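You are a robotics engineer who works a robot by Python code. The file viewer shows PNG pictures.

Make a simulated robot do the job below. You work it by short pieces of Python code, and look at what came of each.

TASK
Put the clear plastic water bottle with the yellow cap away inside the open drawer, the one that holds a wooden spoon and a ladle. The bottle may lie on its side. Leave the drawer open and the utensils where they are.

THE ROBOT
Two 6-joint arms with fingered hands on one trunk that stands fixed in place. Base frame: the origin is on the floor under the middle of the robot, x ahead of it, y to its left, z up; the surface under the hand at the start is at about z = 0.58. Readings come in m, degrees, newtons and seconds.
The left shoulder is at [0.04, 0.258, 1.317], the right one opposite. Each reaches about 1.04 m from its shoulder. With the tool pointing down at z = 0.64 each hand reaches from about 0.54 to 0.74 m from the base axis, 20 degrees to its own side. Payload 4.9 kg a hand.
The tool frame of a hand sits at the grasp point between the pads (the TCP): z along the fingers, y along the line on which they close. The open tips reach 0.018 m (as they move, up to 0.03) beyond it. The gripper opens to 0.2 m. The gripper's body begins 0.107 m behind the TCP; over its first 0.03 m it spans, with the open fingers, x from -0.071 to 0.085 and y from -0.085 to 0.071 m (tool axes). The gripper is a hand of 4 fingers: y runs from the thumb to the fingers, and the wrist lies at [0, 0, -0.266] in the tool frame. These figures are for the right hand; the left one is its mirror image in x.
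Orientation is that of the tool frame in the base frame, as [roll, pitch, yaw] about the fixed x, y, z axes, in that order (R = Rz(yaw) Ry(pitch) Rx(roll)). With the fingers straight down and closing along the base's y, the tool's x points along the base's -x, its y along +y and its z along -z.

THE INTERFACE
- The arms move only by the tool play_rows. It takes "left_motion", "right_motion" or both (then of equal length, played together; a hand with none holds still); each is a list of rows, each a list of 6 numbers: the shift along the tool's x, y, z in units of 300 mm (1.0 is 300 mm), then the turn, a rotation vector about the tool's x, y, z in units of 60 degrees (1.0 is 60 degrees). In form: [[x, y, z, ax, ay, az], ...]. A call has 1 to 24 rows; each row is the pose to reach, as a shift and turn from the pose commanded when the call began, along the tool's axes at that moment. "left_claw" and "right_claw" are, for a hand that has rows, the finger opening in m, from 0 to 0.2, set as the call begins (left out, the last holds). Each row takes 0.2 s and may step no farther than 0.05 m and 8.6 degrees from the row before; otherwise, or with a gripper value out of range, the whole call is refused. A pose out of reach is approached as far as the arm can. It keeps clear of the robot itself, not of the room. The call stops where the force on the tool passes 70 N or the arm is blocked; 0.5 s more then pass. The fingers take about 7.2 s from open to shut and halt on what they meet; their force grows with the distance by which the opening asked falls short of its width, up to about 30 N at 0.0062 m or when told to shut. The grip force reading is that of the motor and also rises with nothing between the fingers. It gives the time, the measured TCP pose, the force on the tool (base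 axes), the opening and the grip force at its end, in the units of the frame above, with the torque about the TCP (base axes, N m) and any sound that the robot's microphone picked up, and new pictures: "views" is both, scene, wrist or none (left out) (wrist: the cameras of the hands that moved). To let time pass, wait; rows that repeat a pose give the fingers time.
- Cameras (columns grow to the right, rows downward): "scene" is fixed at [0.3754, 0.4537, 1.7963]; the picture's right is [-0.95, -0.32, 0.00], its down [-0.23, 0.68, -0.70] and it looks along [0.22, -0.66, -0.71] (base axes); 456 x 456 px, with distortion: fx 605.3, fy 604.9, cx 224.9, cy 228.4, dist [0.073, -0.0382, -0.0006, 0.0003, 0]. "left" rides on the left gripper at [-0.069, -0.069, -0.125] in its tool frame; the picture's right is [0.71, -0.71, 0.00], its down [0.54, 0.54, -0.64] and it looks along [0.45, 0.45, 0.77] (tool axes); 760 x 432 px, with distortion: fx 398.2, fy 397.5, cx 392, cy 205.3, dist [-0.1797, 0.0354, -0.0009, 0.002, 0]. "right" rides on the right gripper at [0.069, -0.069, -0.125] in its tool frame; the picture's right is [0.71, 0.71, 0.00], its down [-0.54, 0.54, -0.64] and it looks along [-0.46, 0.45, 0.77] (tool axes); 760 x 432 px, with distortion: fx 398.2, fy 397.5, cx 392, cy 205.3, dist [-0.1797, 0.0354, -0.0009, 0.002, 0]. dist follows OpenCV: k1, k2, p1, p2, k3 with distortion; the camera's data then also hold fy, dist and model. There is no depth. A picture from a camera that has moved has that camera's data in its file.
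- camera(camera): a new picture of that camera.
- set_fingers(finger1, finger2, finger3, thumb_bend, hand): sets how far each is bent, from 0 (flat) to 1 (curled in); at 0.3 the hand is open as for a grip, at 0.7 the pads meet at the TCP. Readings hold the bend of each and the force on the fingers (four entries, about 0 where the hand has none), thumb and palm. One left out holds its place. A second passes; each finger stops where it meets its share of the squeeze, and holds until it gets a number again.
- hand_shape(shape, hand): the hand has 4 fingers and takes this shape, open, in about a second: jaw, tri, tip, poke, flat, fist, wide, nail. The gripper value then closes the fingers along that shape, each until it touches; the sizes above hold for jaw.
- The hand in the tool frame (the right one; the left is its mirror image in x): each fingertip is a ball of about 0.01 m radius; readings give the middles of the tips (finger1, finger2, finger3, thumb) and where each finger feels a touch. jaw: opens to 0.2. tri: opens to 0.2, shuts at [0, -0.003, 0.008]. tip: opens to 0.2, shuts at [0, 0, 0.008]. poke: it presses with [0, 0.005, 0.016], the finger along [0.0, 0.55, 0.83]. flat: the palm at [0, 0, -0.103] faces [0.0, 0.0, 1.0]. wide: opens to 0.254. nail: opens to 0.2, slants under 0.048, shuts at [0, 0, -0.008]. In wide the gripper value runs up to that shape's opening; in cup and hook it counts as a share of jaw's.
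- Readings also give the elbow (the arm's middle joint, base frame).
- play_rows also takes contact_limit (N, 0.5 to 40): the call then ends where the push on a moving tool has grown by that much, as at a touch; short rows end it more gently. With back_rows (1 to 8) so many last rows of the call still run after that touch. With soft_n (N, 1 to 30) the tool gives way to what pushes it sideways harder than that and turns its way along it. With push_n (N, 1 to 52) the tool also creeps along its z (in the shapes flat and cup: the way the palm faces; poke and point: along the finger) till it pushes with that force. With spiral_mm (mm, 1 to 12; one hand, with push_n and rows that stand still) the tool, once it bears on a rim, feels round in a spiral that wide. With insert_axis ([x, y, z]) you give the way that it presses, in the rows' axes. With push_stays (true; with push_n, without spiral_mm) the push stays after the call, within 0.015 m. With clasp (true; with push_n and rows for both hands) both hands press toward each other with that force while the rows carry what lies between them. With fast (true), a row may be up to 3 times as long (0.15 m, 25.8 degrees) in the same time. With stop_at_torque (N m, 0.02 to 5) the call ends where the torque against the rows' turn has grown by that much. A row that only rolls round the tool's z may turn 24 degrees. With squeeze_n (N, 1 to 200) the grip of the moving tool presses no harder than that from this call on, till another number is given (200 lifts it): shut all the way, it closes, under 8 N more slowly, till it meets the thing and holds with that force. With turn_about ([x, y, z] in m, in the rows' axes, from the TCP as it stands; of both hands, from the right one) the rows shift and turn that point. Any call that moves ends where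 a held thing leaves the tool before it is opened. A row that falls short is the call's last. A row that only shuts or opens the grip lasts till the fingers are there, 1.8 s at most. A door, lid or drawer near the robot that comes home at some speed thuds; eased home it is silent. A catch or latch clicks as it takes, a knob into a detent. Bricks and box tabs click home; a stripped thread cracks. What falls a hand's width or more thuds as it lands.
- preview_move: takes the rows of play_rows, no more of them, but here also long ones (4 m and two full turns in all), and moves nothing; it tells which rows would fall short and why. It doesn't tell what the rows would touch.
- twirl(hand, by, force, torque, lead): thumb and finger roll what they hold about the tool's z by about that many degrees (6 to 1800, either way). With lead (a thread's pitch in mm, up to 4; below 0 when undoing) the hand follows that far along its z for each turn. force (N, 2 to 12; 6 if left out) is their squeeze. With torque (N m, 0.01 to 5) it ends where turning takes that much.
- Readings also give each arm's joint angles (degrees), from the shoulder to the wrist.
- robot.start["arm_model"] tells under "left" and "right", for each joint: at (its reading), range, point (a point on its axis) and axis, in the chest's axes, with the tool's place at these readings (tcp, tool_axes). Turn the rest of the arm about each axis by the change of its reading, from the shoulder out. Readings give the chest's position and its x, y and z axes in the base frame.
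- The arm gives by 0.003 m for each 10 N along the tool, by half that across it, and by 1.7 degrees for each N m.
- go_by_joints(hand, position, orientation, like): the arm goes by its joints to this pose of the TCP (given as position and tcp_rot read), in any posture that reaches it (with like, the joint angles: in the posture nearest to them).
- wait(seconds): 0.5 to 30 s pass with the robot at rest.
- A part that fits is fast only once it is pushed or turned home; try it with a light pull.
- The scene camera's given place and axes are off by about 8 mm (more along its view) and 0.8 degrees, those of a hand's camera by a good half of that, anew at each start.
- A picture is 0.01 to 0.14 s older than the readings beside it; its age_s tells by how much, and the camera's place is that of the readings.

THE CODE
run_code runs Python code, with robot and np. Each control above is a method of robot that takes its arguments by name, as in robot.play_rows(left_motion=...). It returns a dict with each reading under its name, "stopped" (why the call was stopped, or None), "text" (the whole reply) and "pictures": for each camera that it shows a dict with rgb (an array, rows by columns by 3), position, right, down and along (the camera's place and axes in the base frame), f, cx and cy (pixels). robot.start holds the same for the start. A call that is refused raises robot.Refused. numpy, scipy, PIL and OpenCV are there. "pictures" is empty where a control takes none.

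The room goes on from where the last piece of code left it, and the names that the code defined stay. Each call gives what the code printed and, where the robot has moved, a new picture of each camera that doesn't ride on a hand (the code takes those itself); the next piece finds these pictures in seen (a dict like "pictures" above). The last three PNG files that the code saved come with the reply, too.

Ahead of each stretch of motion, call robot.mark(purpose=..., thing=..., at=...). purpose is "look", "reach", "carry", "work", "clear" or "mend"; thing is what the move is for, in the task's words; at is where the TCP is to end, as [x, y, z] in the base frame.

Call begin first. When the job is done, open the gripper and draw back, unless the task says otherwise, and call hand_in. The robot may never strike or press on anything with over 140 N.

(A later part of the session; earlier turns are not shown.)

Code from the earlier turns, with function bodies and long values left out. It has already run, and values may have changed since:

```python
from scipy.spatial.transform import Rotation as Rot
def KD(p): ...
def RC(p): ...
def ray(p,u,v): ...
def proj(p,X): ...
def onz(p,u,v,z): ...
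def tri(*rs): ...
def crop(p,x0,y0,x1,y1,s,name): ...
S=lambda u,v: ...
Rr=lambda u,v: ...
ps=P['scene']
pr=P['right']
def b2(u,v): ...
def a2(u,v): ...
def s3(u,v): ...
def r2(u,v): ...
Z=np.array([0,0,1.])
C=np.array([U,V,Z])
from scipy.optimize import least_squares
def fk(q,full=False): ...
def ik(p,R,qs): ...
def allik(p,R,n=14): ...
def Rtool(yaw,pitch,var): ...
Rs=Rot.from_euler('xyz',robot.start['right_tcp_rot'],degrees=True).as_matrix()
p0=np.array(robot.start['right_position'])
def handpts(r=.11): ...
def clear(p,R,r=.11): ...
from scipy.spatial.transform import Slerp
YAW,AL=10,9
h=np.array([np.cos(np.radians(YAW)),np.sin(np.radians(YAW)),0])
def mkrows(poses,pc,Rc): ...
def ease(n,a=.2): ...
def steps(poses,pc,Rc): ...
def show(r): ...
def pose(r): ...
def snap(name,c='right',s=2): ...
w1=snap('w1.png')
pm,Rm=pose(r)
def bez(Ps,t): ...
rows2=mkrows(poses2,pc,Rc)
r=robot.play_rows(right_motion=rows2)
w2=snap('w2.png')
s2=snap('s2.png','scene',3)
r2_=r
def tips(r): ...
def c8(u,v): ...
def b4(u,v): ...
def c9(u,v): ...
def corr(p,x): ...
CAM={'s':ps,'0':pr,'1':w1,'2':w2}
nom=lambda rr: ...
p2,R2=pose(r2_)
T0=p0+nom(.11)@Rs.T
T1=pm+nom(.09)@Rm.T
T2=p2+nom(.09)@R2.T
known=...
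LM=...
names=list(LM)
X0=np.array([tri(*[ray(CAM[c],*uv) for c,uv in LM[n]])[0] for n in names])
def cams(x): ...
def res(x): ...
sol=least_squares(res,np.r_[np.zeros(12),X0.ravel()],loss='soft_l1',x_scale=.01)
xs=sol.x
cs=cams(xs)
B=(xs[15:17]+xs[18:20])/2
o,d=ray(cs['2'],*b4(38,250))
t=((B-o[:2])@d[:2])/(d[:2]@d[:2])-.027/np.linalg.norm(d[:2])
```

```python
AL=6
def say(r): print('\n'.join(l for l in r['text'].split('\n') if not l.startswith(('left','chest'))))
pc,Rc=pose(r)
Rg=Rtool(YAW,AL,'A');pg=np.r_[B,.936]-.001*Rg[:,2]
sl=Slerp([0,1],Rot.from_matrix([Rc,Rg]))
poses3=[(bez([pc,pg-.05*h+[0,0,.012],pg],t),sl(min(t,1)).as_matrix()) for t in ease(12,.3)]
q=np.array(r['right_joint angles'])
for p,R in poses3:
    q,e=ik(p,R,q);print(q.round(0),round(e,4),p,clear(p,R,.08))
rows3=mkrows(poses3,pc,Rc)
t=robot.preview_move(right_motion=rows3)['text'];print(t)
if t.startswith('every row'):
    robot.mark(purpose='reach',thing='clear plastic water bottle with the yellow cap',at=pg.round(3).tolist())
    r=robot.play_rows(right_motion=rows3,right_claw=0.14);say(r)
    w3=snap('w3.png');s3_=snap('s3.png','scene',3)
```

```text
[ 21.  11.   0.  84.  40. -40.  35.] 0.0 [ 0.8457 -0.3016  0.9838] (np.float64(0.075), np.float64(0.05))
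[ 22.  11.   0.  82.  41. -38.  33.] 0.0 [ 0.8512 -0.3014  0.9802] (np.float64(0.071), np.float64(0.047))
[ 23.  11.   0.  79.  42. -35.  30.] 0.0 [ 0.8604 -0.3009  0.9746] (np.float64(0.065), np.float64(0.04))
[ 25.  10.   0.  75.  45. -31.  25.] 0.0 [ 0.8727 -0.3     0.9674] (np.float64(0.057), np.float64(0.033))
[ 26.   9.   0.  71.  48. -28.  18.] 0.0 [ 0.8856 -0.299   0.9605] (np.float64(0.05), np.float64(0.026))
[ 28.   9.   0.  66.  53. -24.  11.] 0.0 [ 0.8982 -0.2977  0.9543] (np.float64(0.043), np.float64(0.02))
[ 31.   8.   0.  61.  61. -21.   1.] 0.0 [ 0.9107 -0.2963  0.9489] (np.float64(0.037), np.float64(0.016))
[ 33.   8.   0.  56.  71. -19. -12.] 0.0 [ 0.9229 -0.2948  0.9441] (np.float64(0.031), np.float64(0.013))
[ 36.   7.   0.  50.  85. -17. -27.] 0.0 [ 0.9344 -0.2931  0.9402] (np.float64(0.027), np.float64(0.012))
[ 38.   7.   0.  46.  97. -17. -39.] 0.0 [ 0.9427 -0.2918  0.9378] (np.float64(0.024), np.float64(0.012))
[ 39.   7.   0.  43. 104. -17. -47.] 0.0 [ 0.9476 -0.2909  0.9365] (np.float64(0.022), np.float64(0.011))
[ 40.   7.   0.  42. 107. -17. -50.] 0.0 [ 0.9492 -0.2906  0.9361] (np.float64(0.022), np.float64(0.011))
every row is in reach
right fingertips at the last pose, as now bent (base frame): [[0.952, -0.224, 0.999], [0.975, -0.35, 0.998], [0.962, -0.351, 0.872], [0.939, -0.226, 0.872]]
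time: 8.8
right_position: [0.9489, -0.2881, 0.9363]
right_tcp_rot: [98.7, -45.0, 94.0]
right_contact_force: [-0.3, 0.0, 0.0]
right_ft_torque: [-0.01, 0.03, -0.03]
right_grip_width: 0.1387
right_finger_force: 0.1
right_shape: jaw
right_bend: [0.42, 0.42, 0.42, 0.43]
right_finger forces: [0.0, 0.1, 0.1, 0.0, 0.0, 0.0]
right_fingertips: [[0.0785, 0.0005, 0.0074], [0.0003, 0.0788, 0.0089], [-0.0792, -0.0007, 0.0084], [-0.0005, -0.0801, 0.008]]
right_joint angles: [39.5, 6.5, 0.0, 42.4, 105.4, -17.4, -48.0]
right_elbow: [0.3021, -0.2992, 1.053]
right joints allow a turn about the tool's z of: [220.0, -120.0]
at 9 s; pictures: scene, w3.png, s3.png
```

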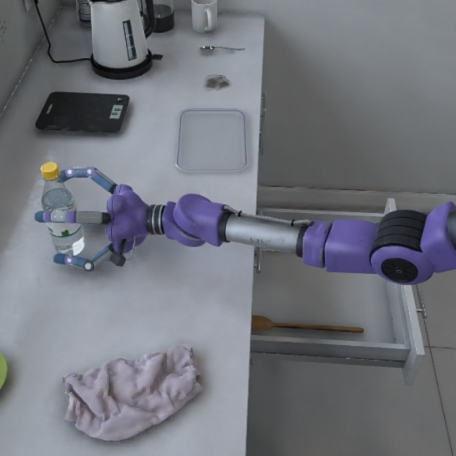

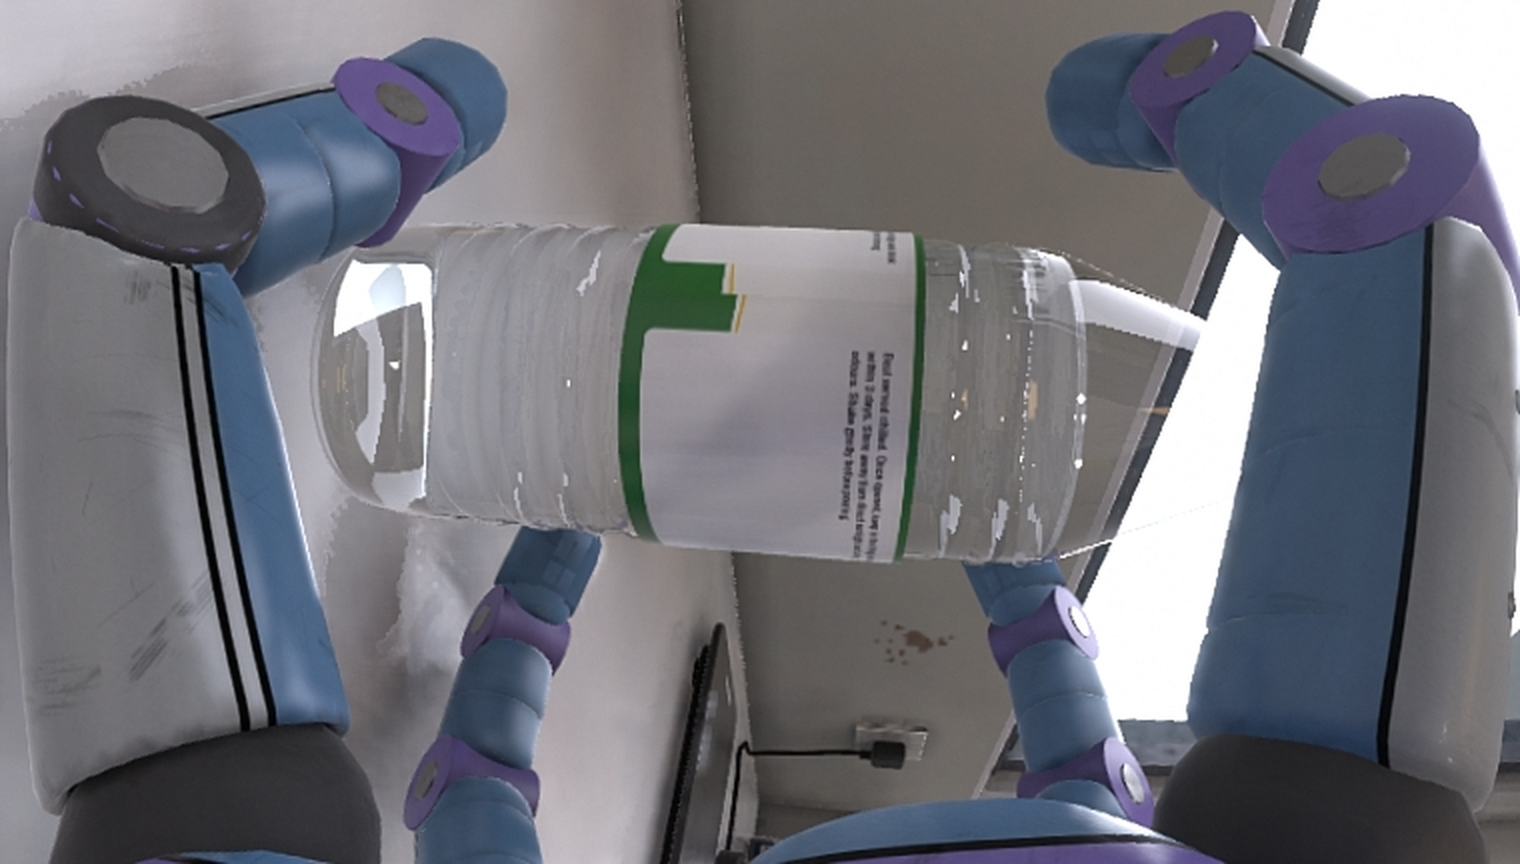

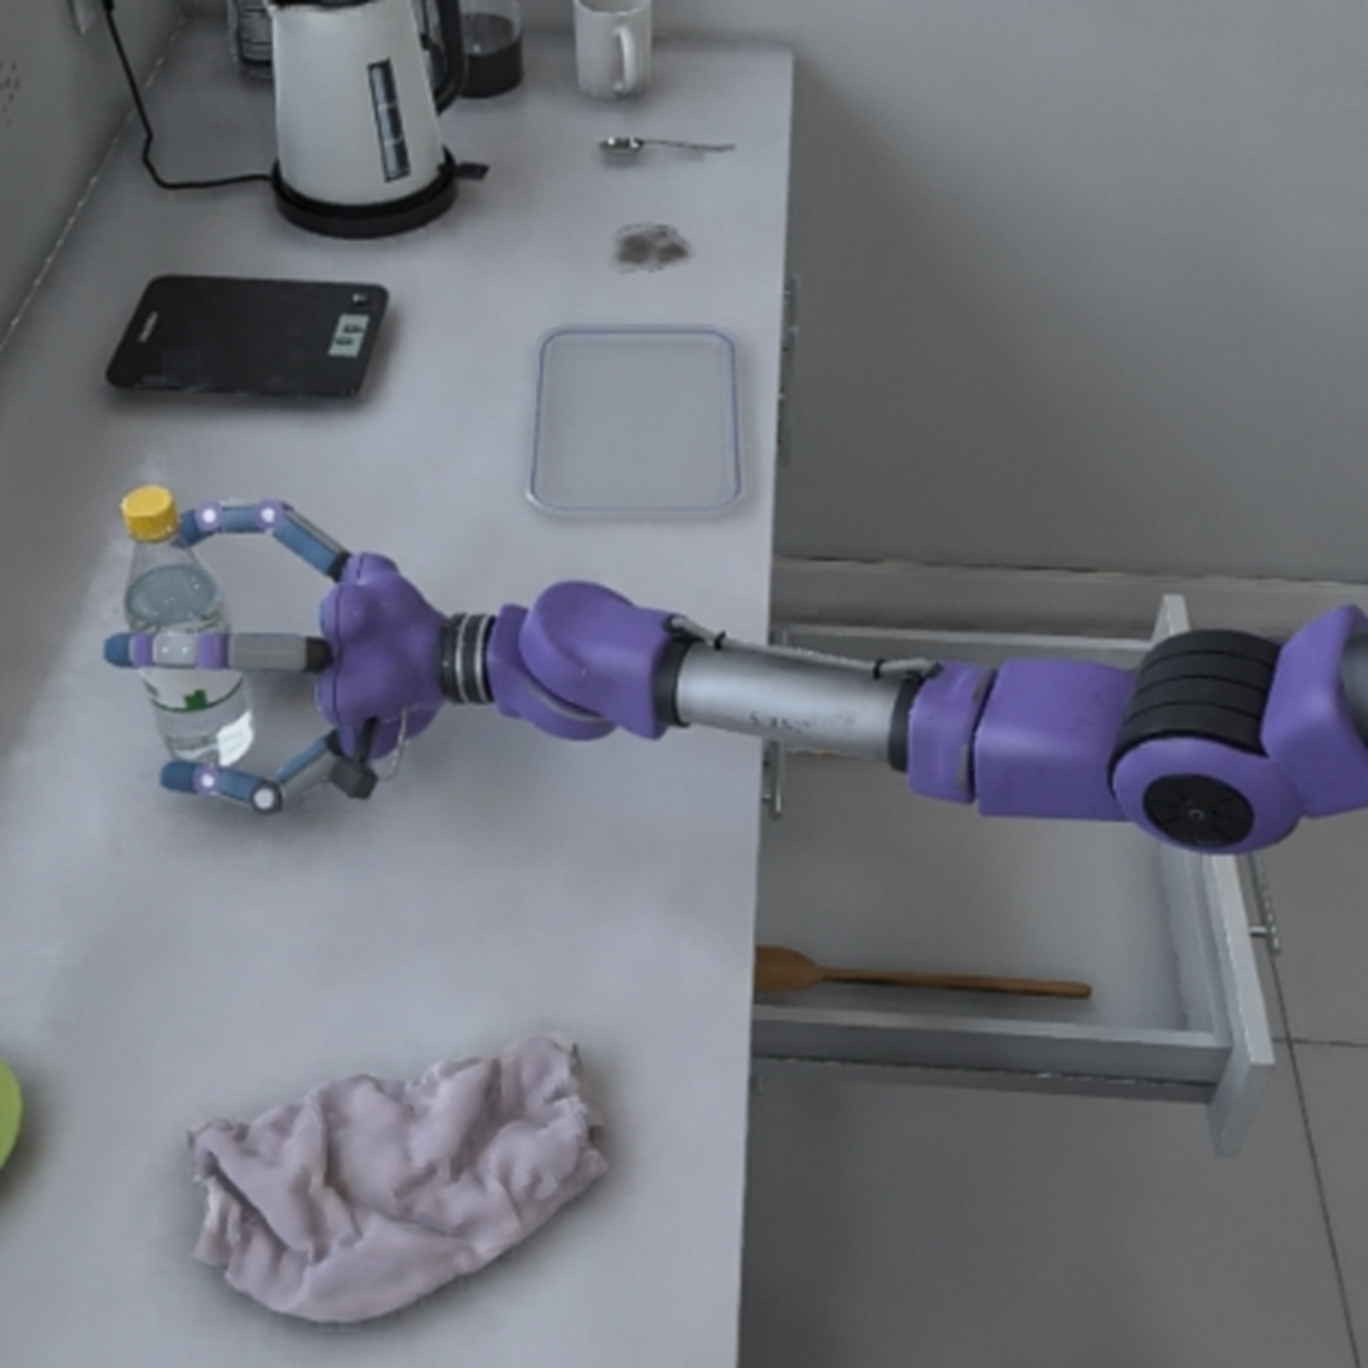

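```python
c3=corr(w3,xs[6:12]);pc,Rc=pose(r)
E=[ray(c3,*r2(*uv)) for uv in [(660,224),(640,539),(920,234),(898,562)]]+[ray(cs['2'],*b4(*uv)) for uv in [(455,78),(420,465),(760,104),(700,515)]]
def f(x): return [abs((x[0]-o[0])*d[1]-(x[1]-o[1])*d[0])/np.linalg.norm(d[:2])-x[2] for o,d in E]
s=least_squares(f,[*B,.032]);print(s.x,s.fun)
B3=s.x[:2];lat=np.cross(Z,h)
print('offset along,lateral',(np.r_[B3,0]-pc)@h,(np.r_[B3,0]-pc)@lat)
for n,uv in [('lab0',(660,224)),('lab1',(920,234)),('shoulder',(1025,246)),('sh2',(1025,562)),('water',(1065,258))]:
    o,d=ray(c3,*r2(*uv));t=((B3-o[:2])@d[:2])/(d[:2]@d[:2]);X=o+t*d;print(n,X,np.linalg.norm(X[:2]-B3))
print(robot.preview_move(right_motion=[[0]*6])['text']);print(tips(r))
# drawer with corrected camera
sc=cs['s']
e1=onz(sc,*s3(793,52),.85);e2=onz(sc,*s3(738,1360),.85);print('edge',C@e1,C@e2)
for n,uv,z in [('floor far-front corner',(835,325),.58),('floor far back',(140,290),.58),('floor near front',(935,980),.58),('spoon end',(740,900),.587),('spoon neck',(200,868),.587),('ladle hook',(675,445),.582),('ladle at handle',(135,420),.61),('ladle mid',(400,420),.605)]:
    print(n,C@onz(sc,*b2(*uv),z))
for z in [.64,.66,.68,.70]:
    print(z,[C@onz(sc,*b2(*uv),z) for uv in [(860,222),(985,985),(890,110),(1062,1048)]])
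```

```text
[ 0.9528 -0.2918  0.0324] [ 0.0002 -0.0001  0.0004  0.0004 -0.0004 -0.0005 -0.0002  0.0002]
offset along,lateral 0.0032423842476069146 -0.004343525608043191
lab0 [ 0.9622 -0.2605  0.9109] 0.032631257106033505
lab1 [ 0.9622 -0.2603  0.9625] 0.03282012393290066
shoulder [ 0.9621 -0.2614  0.9831] 0.031741410343947174
sh2 [ 0.9331 -0.316   0.9873] 0.031212570328480866
water [ 0.9619 -0.2633  0.9912] 0.02994798463246204
every row is in reach
right fingertips at the last pose, as now bent (base frame): [[0.953, -0.232, 0.991], [0.972, -0.342, 0.991], [0.961, -0.344, 0.879], [0.941, -0.233, 0.879]]
[[ 0.9524 -0.2318  0.9914]
 [ 0.9733 -0.3404  0.9906]
 [ 0.9609 -0.342   0.8789]
 [ 0.9408 -0.232   0.8791]]
edge [ 0.4407 -1.5753  0.85  ] [ 0.4636 -0.0984  0.85  ]
floor far-front corner [ 0.1092 -0.8614  0.58  ]
floor far back [ 0.4282 -0.8693  0.58  ]
floor near front [ 0.1172 -0.5039  0.58  ]
spoon end [ 0.19   -0.5327  0.587 ]
spoon neck [ 0.4031 -0.5371  0.587 ]
ladle hook [ 0.19  -0.781  0.582]
ladle at handle [ 0.4312 -0.7588  0.61  ]
ladle mid [ 0.3144 -0.769   0.605 ]
0.64 [array([ 0.1079, -0.8678,  0.64  ]), array([ 0.117 , -0.4613,  0.64  ]), array([ 0.0843, -0.9435,  0.64  ]), array([ 0.0937, -0.4354,  0.64  ])]
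0.66 [array([ 0.1143, -0.8469,  0.66  ]), array([ 0.1232, -0.4475,  0.66  ]), array([ 0.0911, -0.9213,  0.66  ]), array([ 0.1003, -0.4221,  0.66  ])]
0.68 [array([ 0.1207, -0.826 ,  0.68  ]), array([ 0.1294, -0.4337,  0.68  ]), array([ 0.0979, -0.8991,  0.68  ]), array([ 0.1069, -0.4087,  0.68  ])]
0.7 [array([ 0.127 , -0.8051,  0.7   ]), array([ 0.1356, -0.4199,  0.7   ]), array([ 0.1047, -0.8768,  0.7   ]), array([ 0.1135, -0.3954,  0.7   ])]
at 9 s; pictures: scene
```

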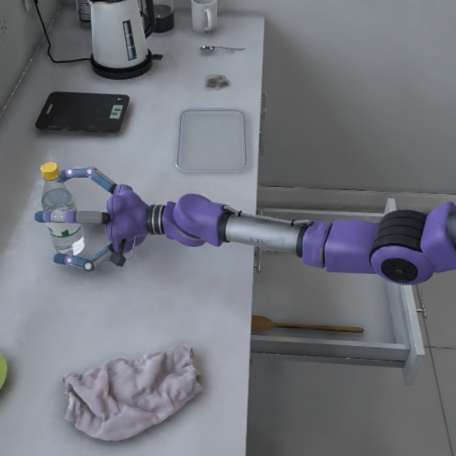

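```python
dp=.003*h-.0035*lat-.003*Z
poses4=[(pc+dp*min(1,(i+1)/3),Rc) for i in range(9)]
robot.mark(purpose='reach',thing='clear plastic water bottle with the yellow cap',at=(pc+dp).round(3).tolist())
r=robot.play_rows(right_motion=mkrows(poses4,pc,Rc),right_claw=0.0,squeeze_n=26);say(r)
w4=snap('w4.png');s4=snap('s4.png','scene',3)
```

```text
time: 11.1
right_position: [0.952, -0.2929, 0.9323]
right_tcp_rot: [98.8, -44.9, 93.9]
right_contact_force: [0.3, -0.7, 0.8]
right_mean force: [0.12, 0.14, -0.05]
right_ft_torque: [-0.01, -0.02, 0.01]
right_grip_width: 0.0935
right_finger_force: 4.9
right_shape: jaw
right_bend: [0.51, 0.54, 0.53, 0.5]
right_finger forces: [0.4, 0.8, 0.4, 0.0, 0.3, 0.2]
right_fingertips: [[0.0563, -0.0002, 0.0084], [-0.0007, 0.0497, 0.0077], [-0.0516, -0.0002, 0.0081], [-0.0007, -0.0607, 0.008]]
right_touch: [[0.0502, 0.0052, 0.0054], [0.0061, 0.0434, 0.0068], [-0.0459, -0.0061, 0.0064], -]
right_joint angles: [40.6, 6.7, 0.0, 40.0, 109.5, -17.9, -52.2]
right_elbow: [0.3047, -0.2998, 1.0587]
right joints allow a turn about the tool's z of: [220.0, -120.0]
at 11 s; pictures: scene, w4.png, s4.png
```

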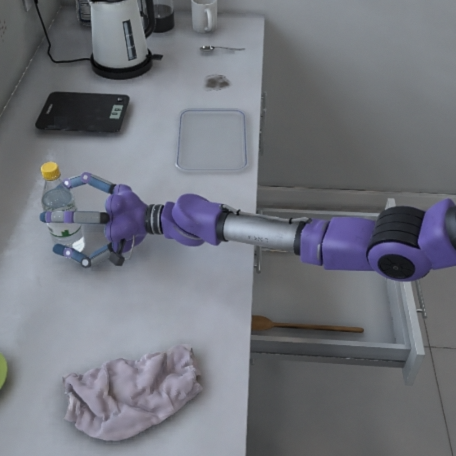

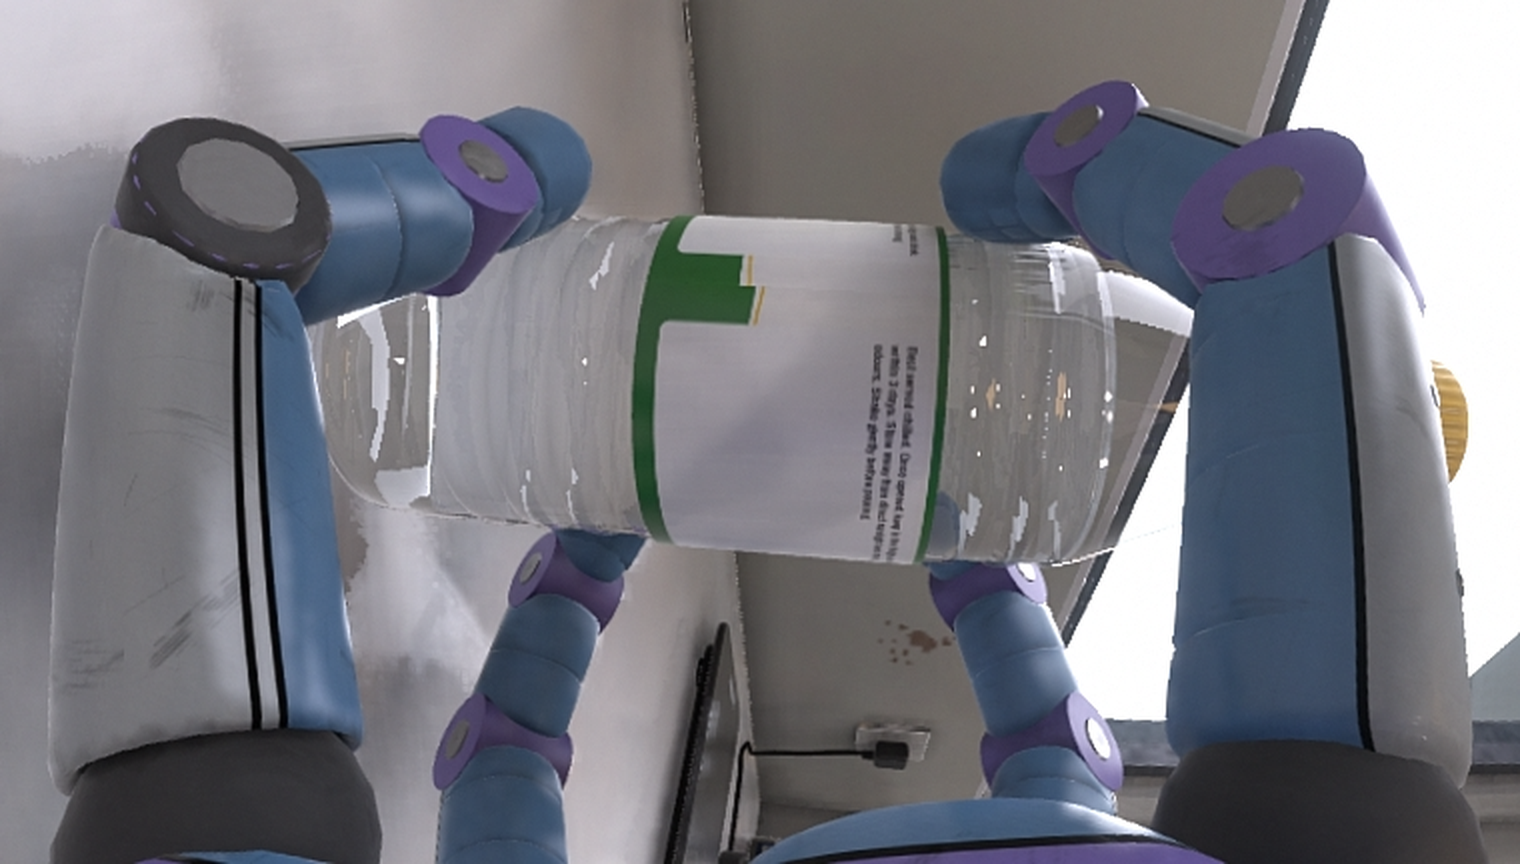

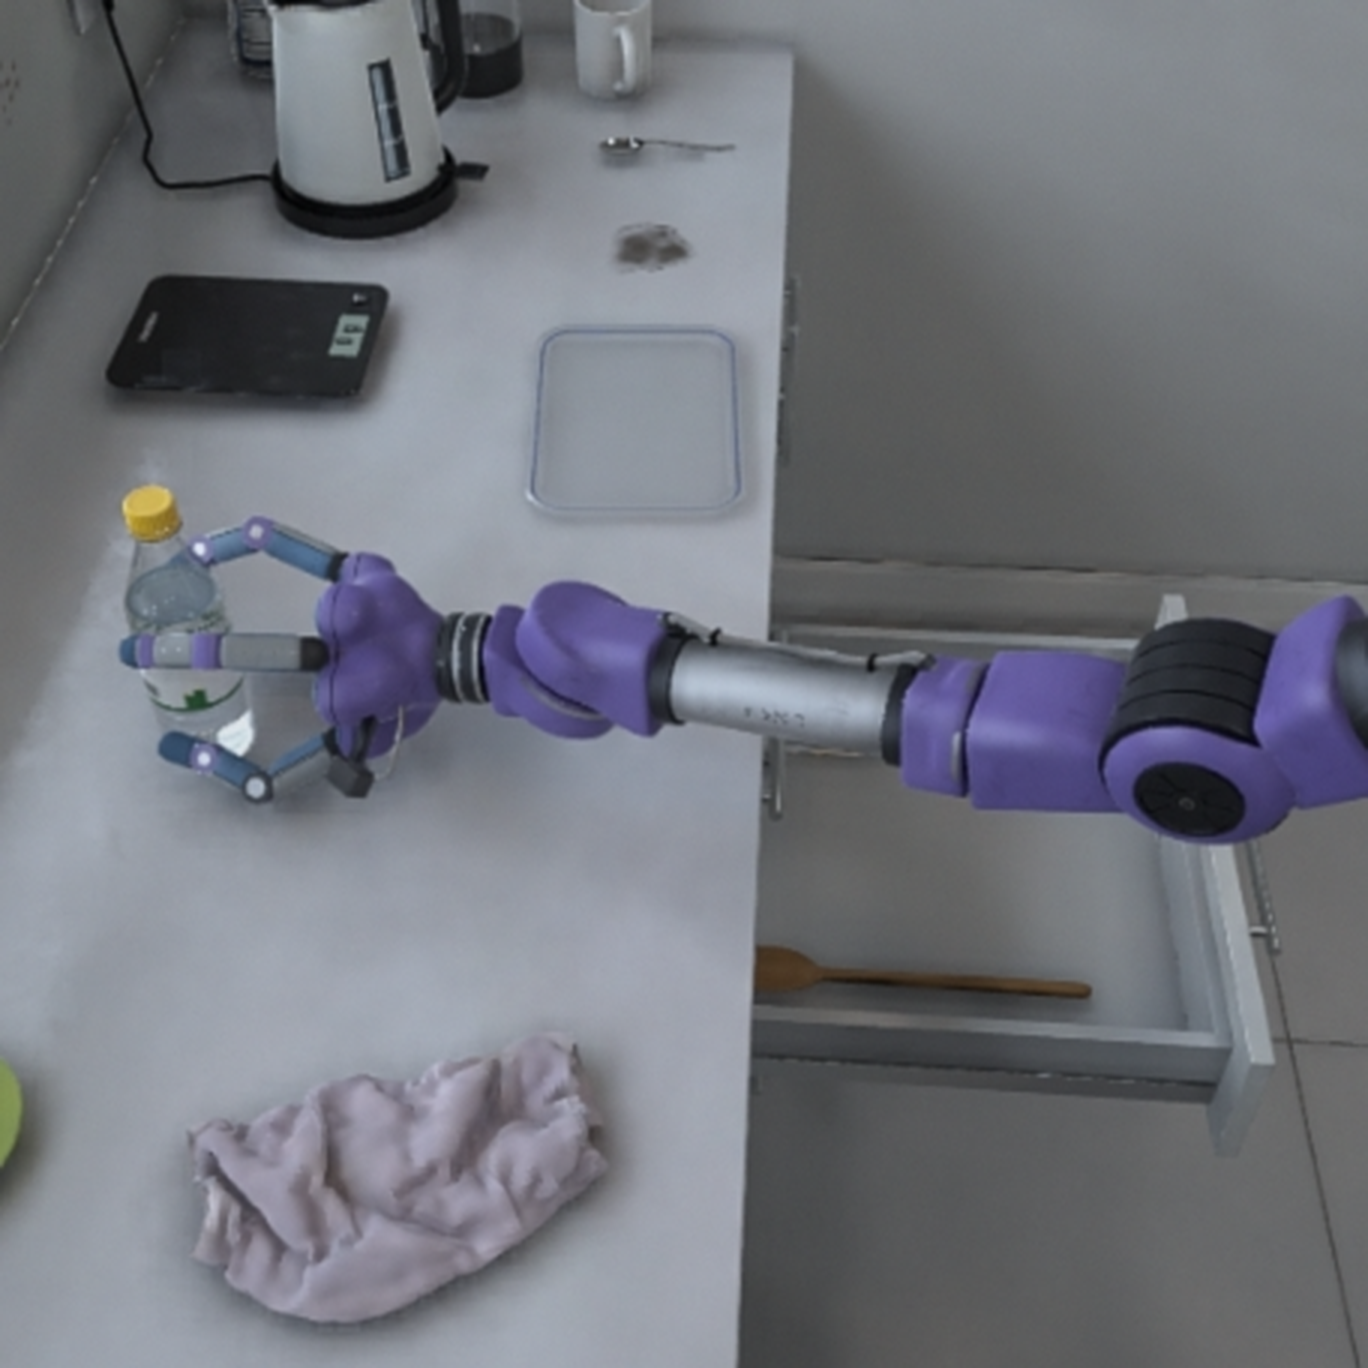

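```python
r=robot.wait(seconds=0.5);say(r)
w5=snap('w5.png')
```

```text
time: 11.6
right_position: [0.9512, -0.2918, 0.9317]
right_tcp_rot: [98.9, -45.0, 93.8]
right_contact_force: [-1.7, -0.1, -0.3]
right_mean force: [-0.48, -0.3, -0.14]
right_ft_torque: [0.01, 0.1, -0.02]
right_grip_width: 0.0797
right_finger_force: 25.4
right_shape: jaw
right_bend: [0.63, 0.65, 0.6, 0.52]
right_finger forces: [5.3, 3.8, 17.9, 0.1, 16.2, 0.0]
right_fingertips: [[0.0335, -0.0028, 0.0006], [-0.0004, 0.0281, -0.0001], [-0.0382, 0.0098, 0.0029], [0.0, -0.0484, 0.0053]]
right_touch: [[0.0279, -0.0014, -0.0038], [0.0009, 0.0205, -0.0043], [-0.0349, 0.0049, 0.0023], [-0.0047, -0.0448, 0.0026]]
right_joint angles: [40.6, 6.6, 0.0, 39.9, 109.0, -17.9, -51.6]
right_elbow: [0.3047, -0.2998, 1.0587]
at 12 s; pictures: scene, w5.png
```

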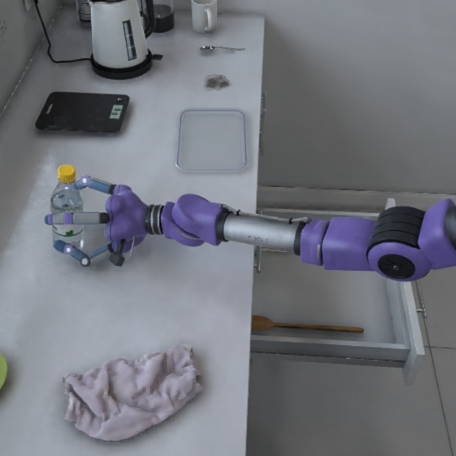

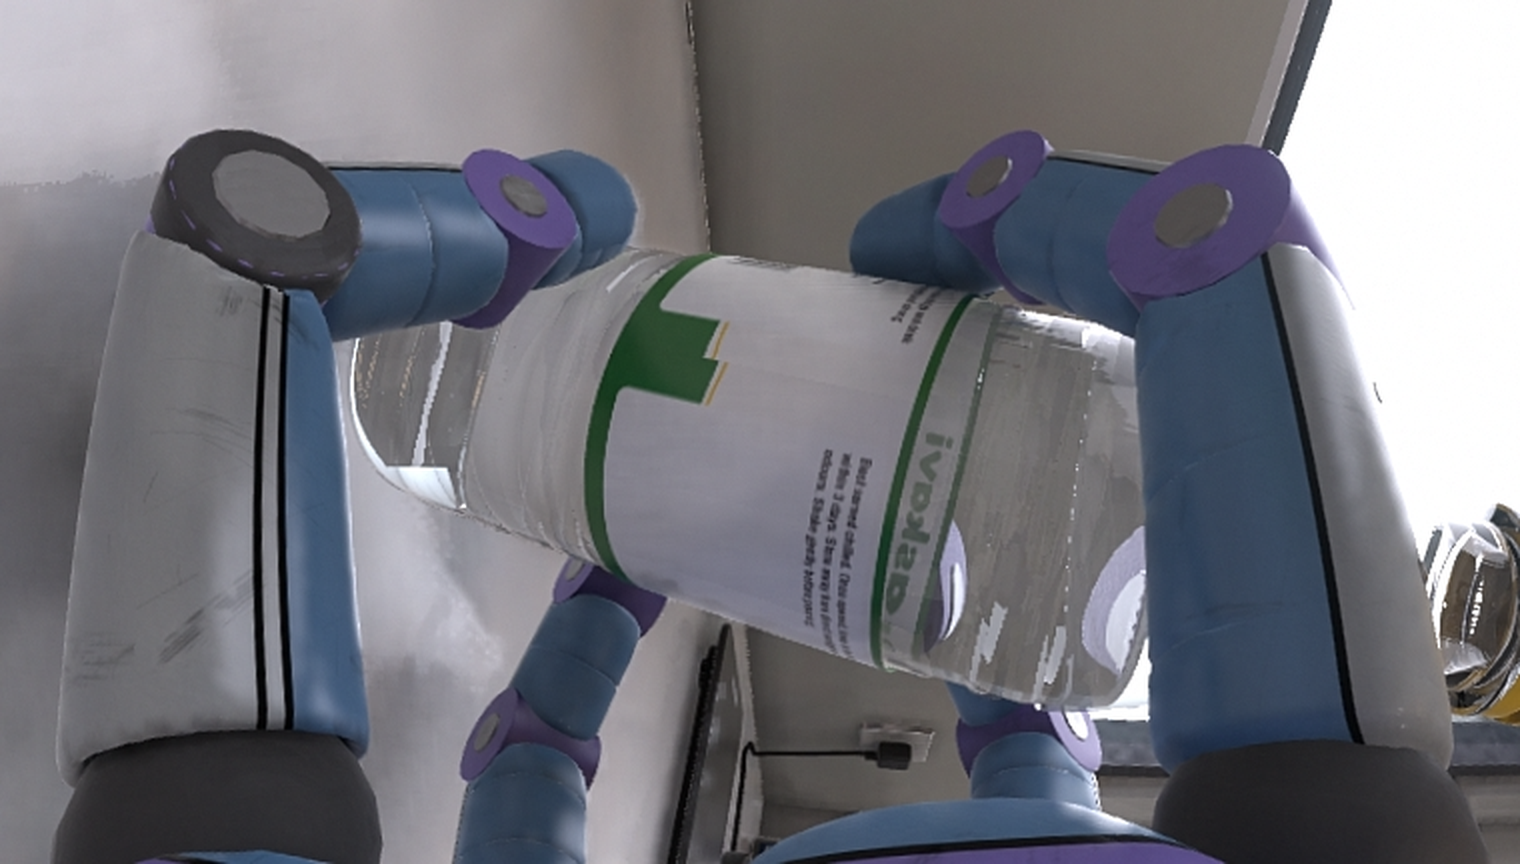

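```python
r=robot.camera(camera='right');say(r)
w6=snap('w6.png');s6=snap('s6.png','scene',3);crop(s6,30,140,170,280,8,'a.png')
```

```text
taken
at 12 s; pictures: w6.png, s6.png, a.png
```

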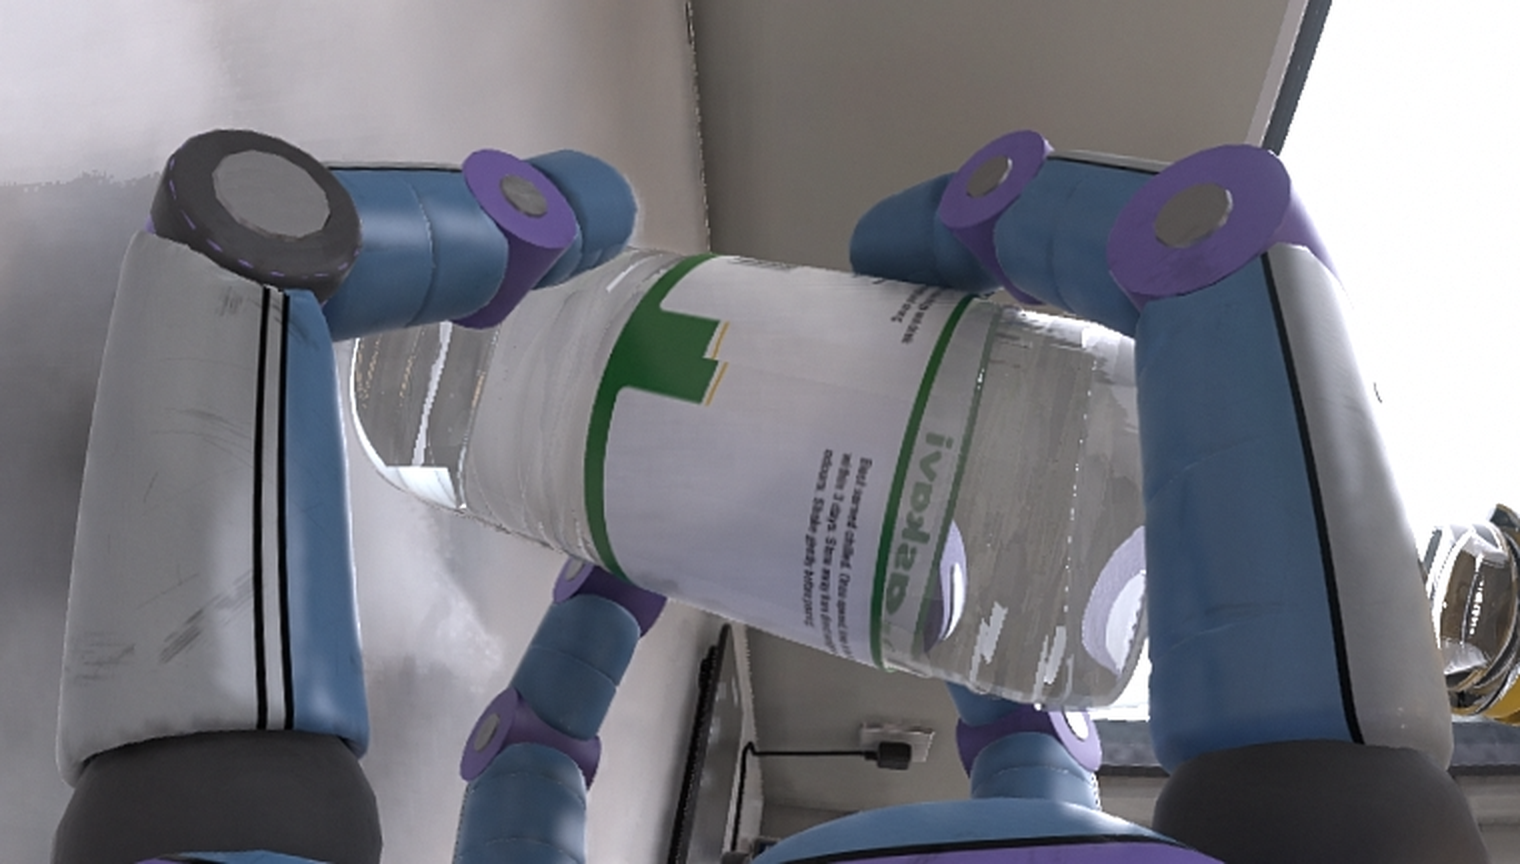

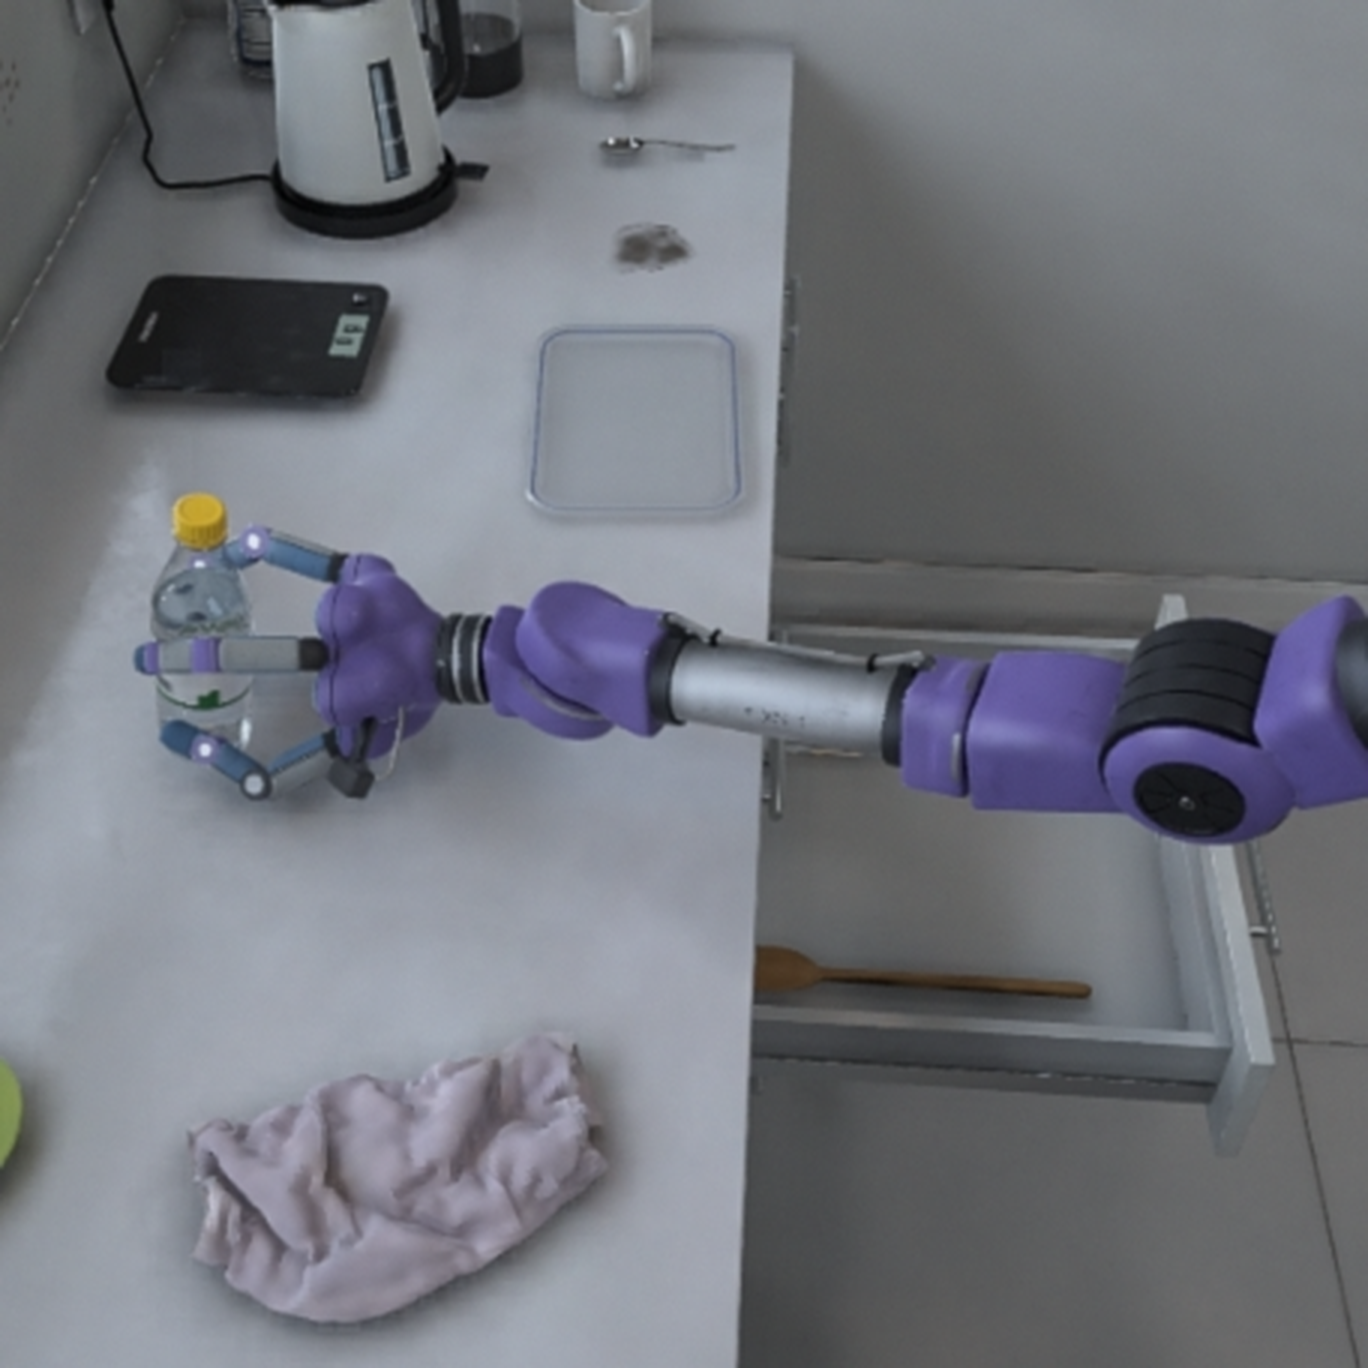

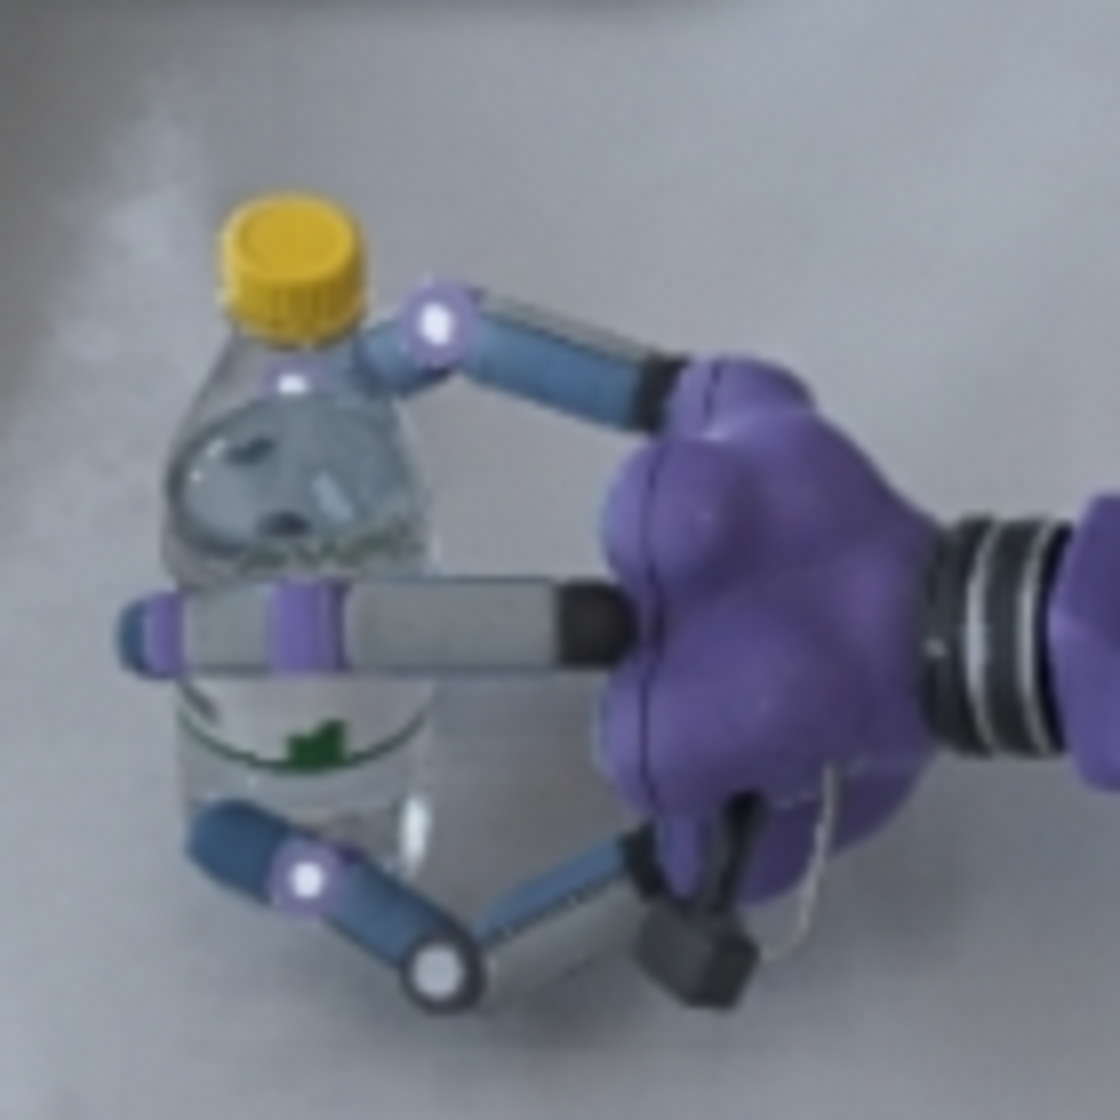

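```python
pc=np.array([0.9515,-0.2922,0.932]);Rc=Rot.from_euler('xyz',[98.85,-45,93.85],degrees=True).as_matrix()
pl=pc+np.array([-.05,-.02,.055])
poses5=[(bez([pc,pc+[0,0,.04],pl],t),Rtool(YAW,6+14*t**1.5,'A')) for t in ease(9,.3)]
q=np.array([40.6,6.6,0,39.9,109,-17.9,-51.6])
for p,R in poses5:
    q,e=ik(p,R,q);print(q.round(0),round(e,4),p)
rows5=mkrows(poses5,pc,Rc)
t=robot.preview_move(right_motion=rows5)['text'];print(t)
if t.startswith('every row'):
    robot.mark(purpose='carry',thing='clear plastic water bottle with the yellow cap',at=[.411,-.568,.60])
    r=robot.play_rows(right_motion=rows5);say(r)
    w7=snap('w7.png');s7=snap('s7.png','scene',3)
```

```text
[ 41.   7.   0.  40. 109. -18. -52.] 0.0 [ 0.9515 -0.2922  0.9343]
[ 40.   7.   0.  43. 101. -17. -44.] 0.0 [ 0.9508 -0.2925  0.9411]
[ 39.   7.   0.  47.  84. -18. -26.] 0.0 [ 0.9481 -0.2936  0.9512]
[ 37.   8.   0.  52.  67. -20.  -8.] 0.0 [ 0.9427 -0.2957  0.9612]
[ 36.   8.   0.  57.  55. -24.   8.] 0.0 [ 0.9347 -0.2989  0.97  ]
[ 34.   9.   0.  62.  48. -30.  19.] 0.0 [ 0.9243 -0.3031  0.9774]
[ 33.  10.   0.  67.  44. -36.  27.] 0.0 [ 0.9126 -0.3078  0.9831]
[ 32.  10.   0.  69.  43. -40.  31.] 0.0 [ 0.9044 -0.311   0.9861]
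[ 32.  11.   0.  70.  42. -41.  32.] 0.0 [ 0.9015 -0.3122  0.987 ]
every row is in reach
right fingertips at the last pose, as now bent (base frame): [[0.906, -0.286, 1.007], [0.912, -0.331, 1.005], [0.904, -0.346, 0.968], [0.89, -0.279, 0.953]]
time: 13.9
right_position: [0.9039, -0.3129, 0.9866]
right_tcp_rot: [116.7, -41.9, 81.3]
right_contact_force: [-0.2, 0.4, -4.2]
right_ft_torque: [0.01, -0.13, 0.02]
right_grip_width: 0.071
right_finger_force: 25.7
right_shape: jaw
right_bend: [0.66, 0.67, 0.61, 0.53]
right_finger forces: [2.7, 0.5, 30.4, 0.1, 28.5, 0.1]
right_fingertips: [[0.0265, -0.001, 0.0025], [-0.0017, 0.0221, 0.0029], [-0.034, 0.0114, 0.0043], [-0.0003, -0.0484, 0.0056]]
right_touch: [[0.0556, 0.0065, -0.0717], [-0.0029, 0.0148, -0.0025], [-0.0321, 0.0062, 0.0031], [-0.0041, -0.0437, 0.005]]
right_joint angles: [32.0, 10.4, 0.0, 70.1, 42.2, -40.2, 31.7]
right_elbow: [0.2627, -0.3245, 1.0236]
right joints allow a turn about the tool's z of: [140.0, -200.0]
at 14 s; pictures: scene, w7.png, s7.png
```

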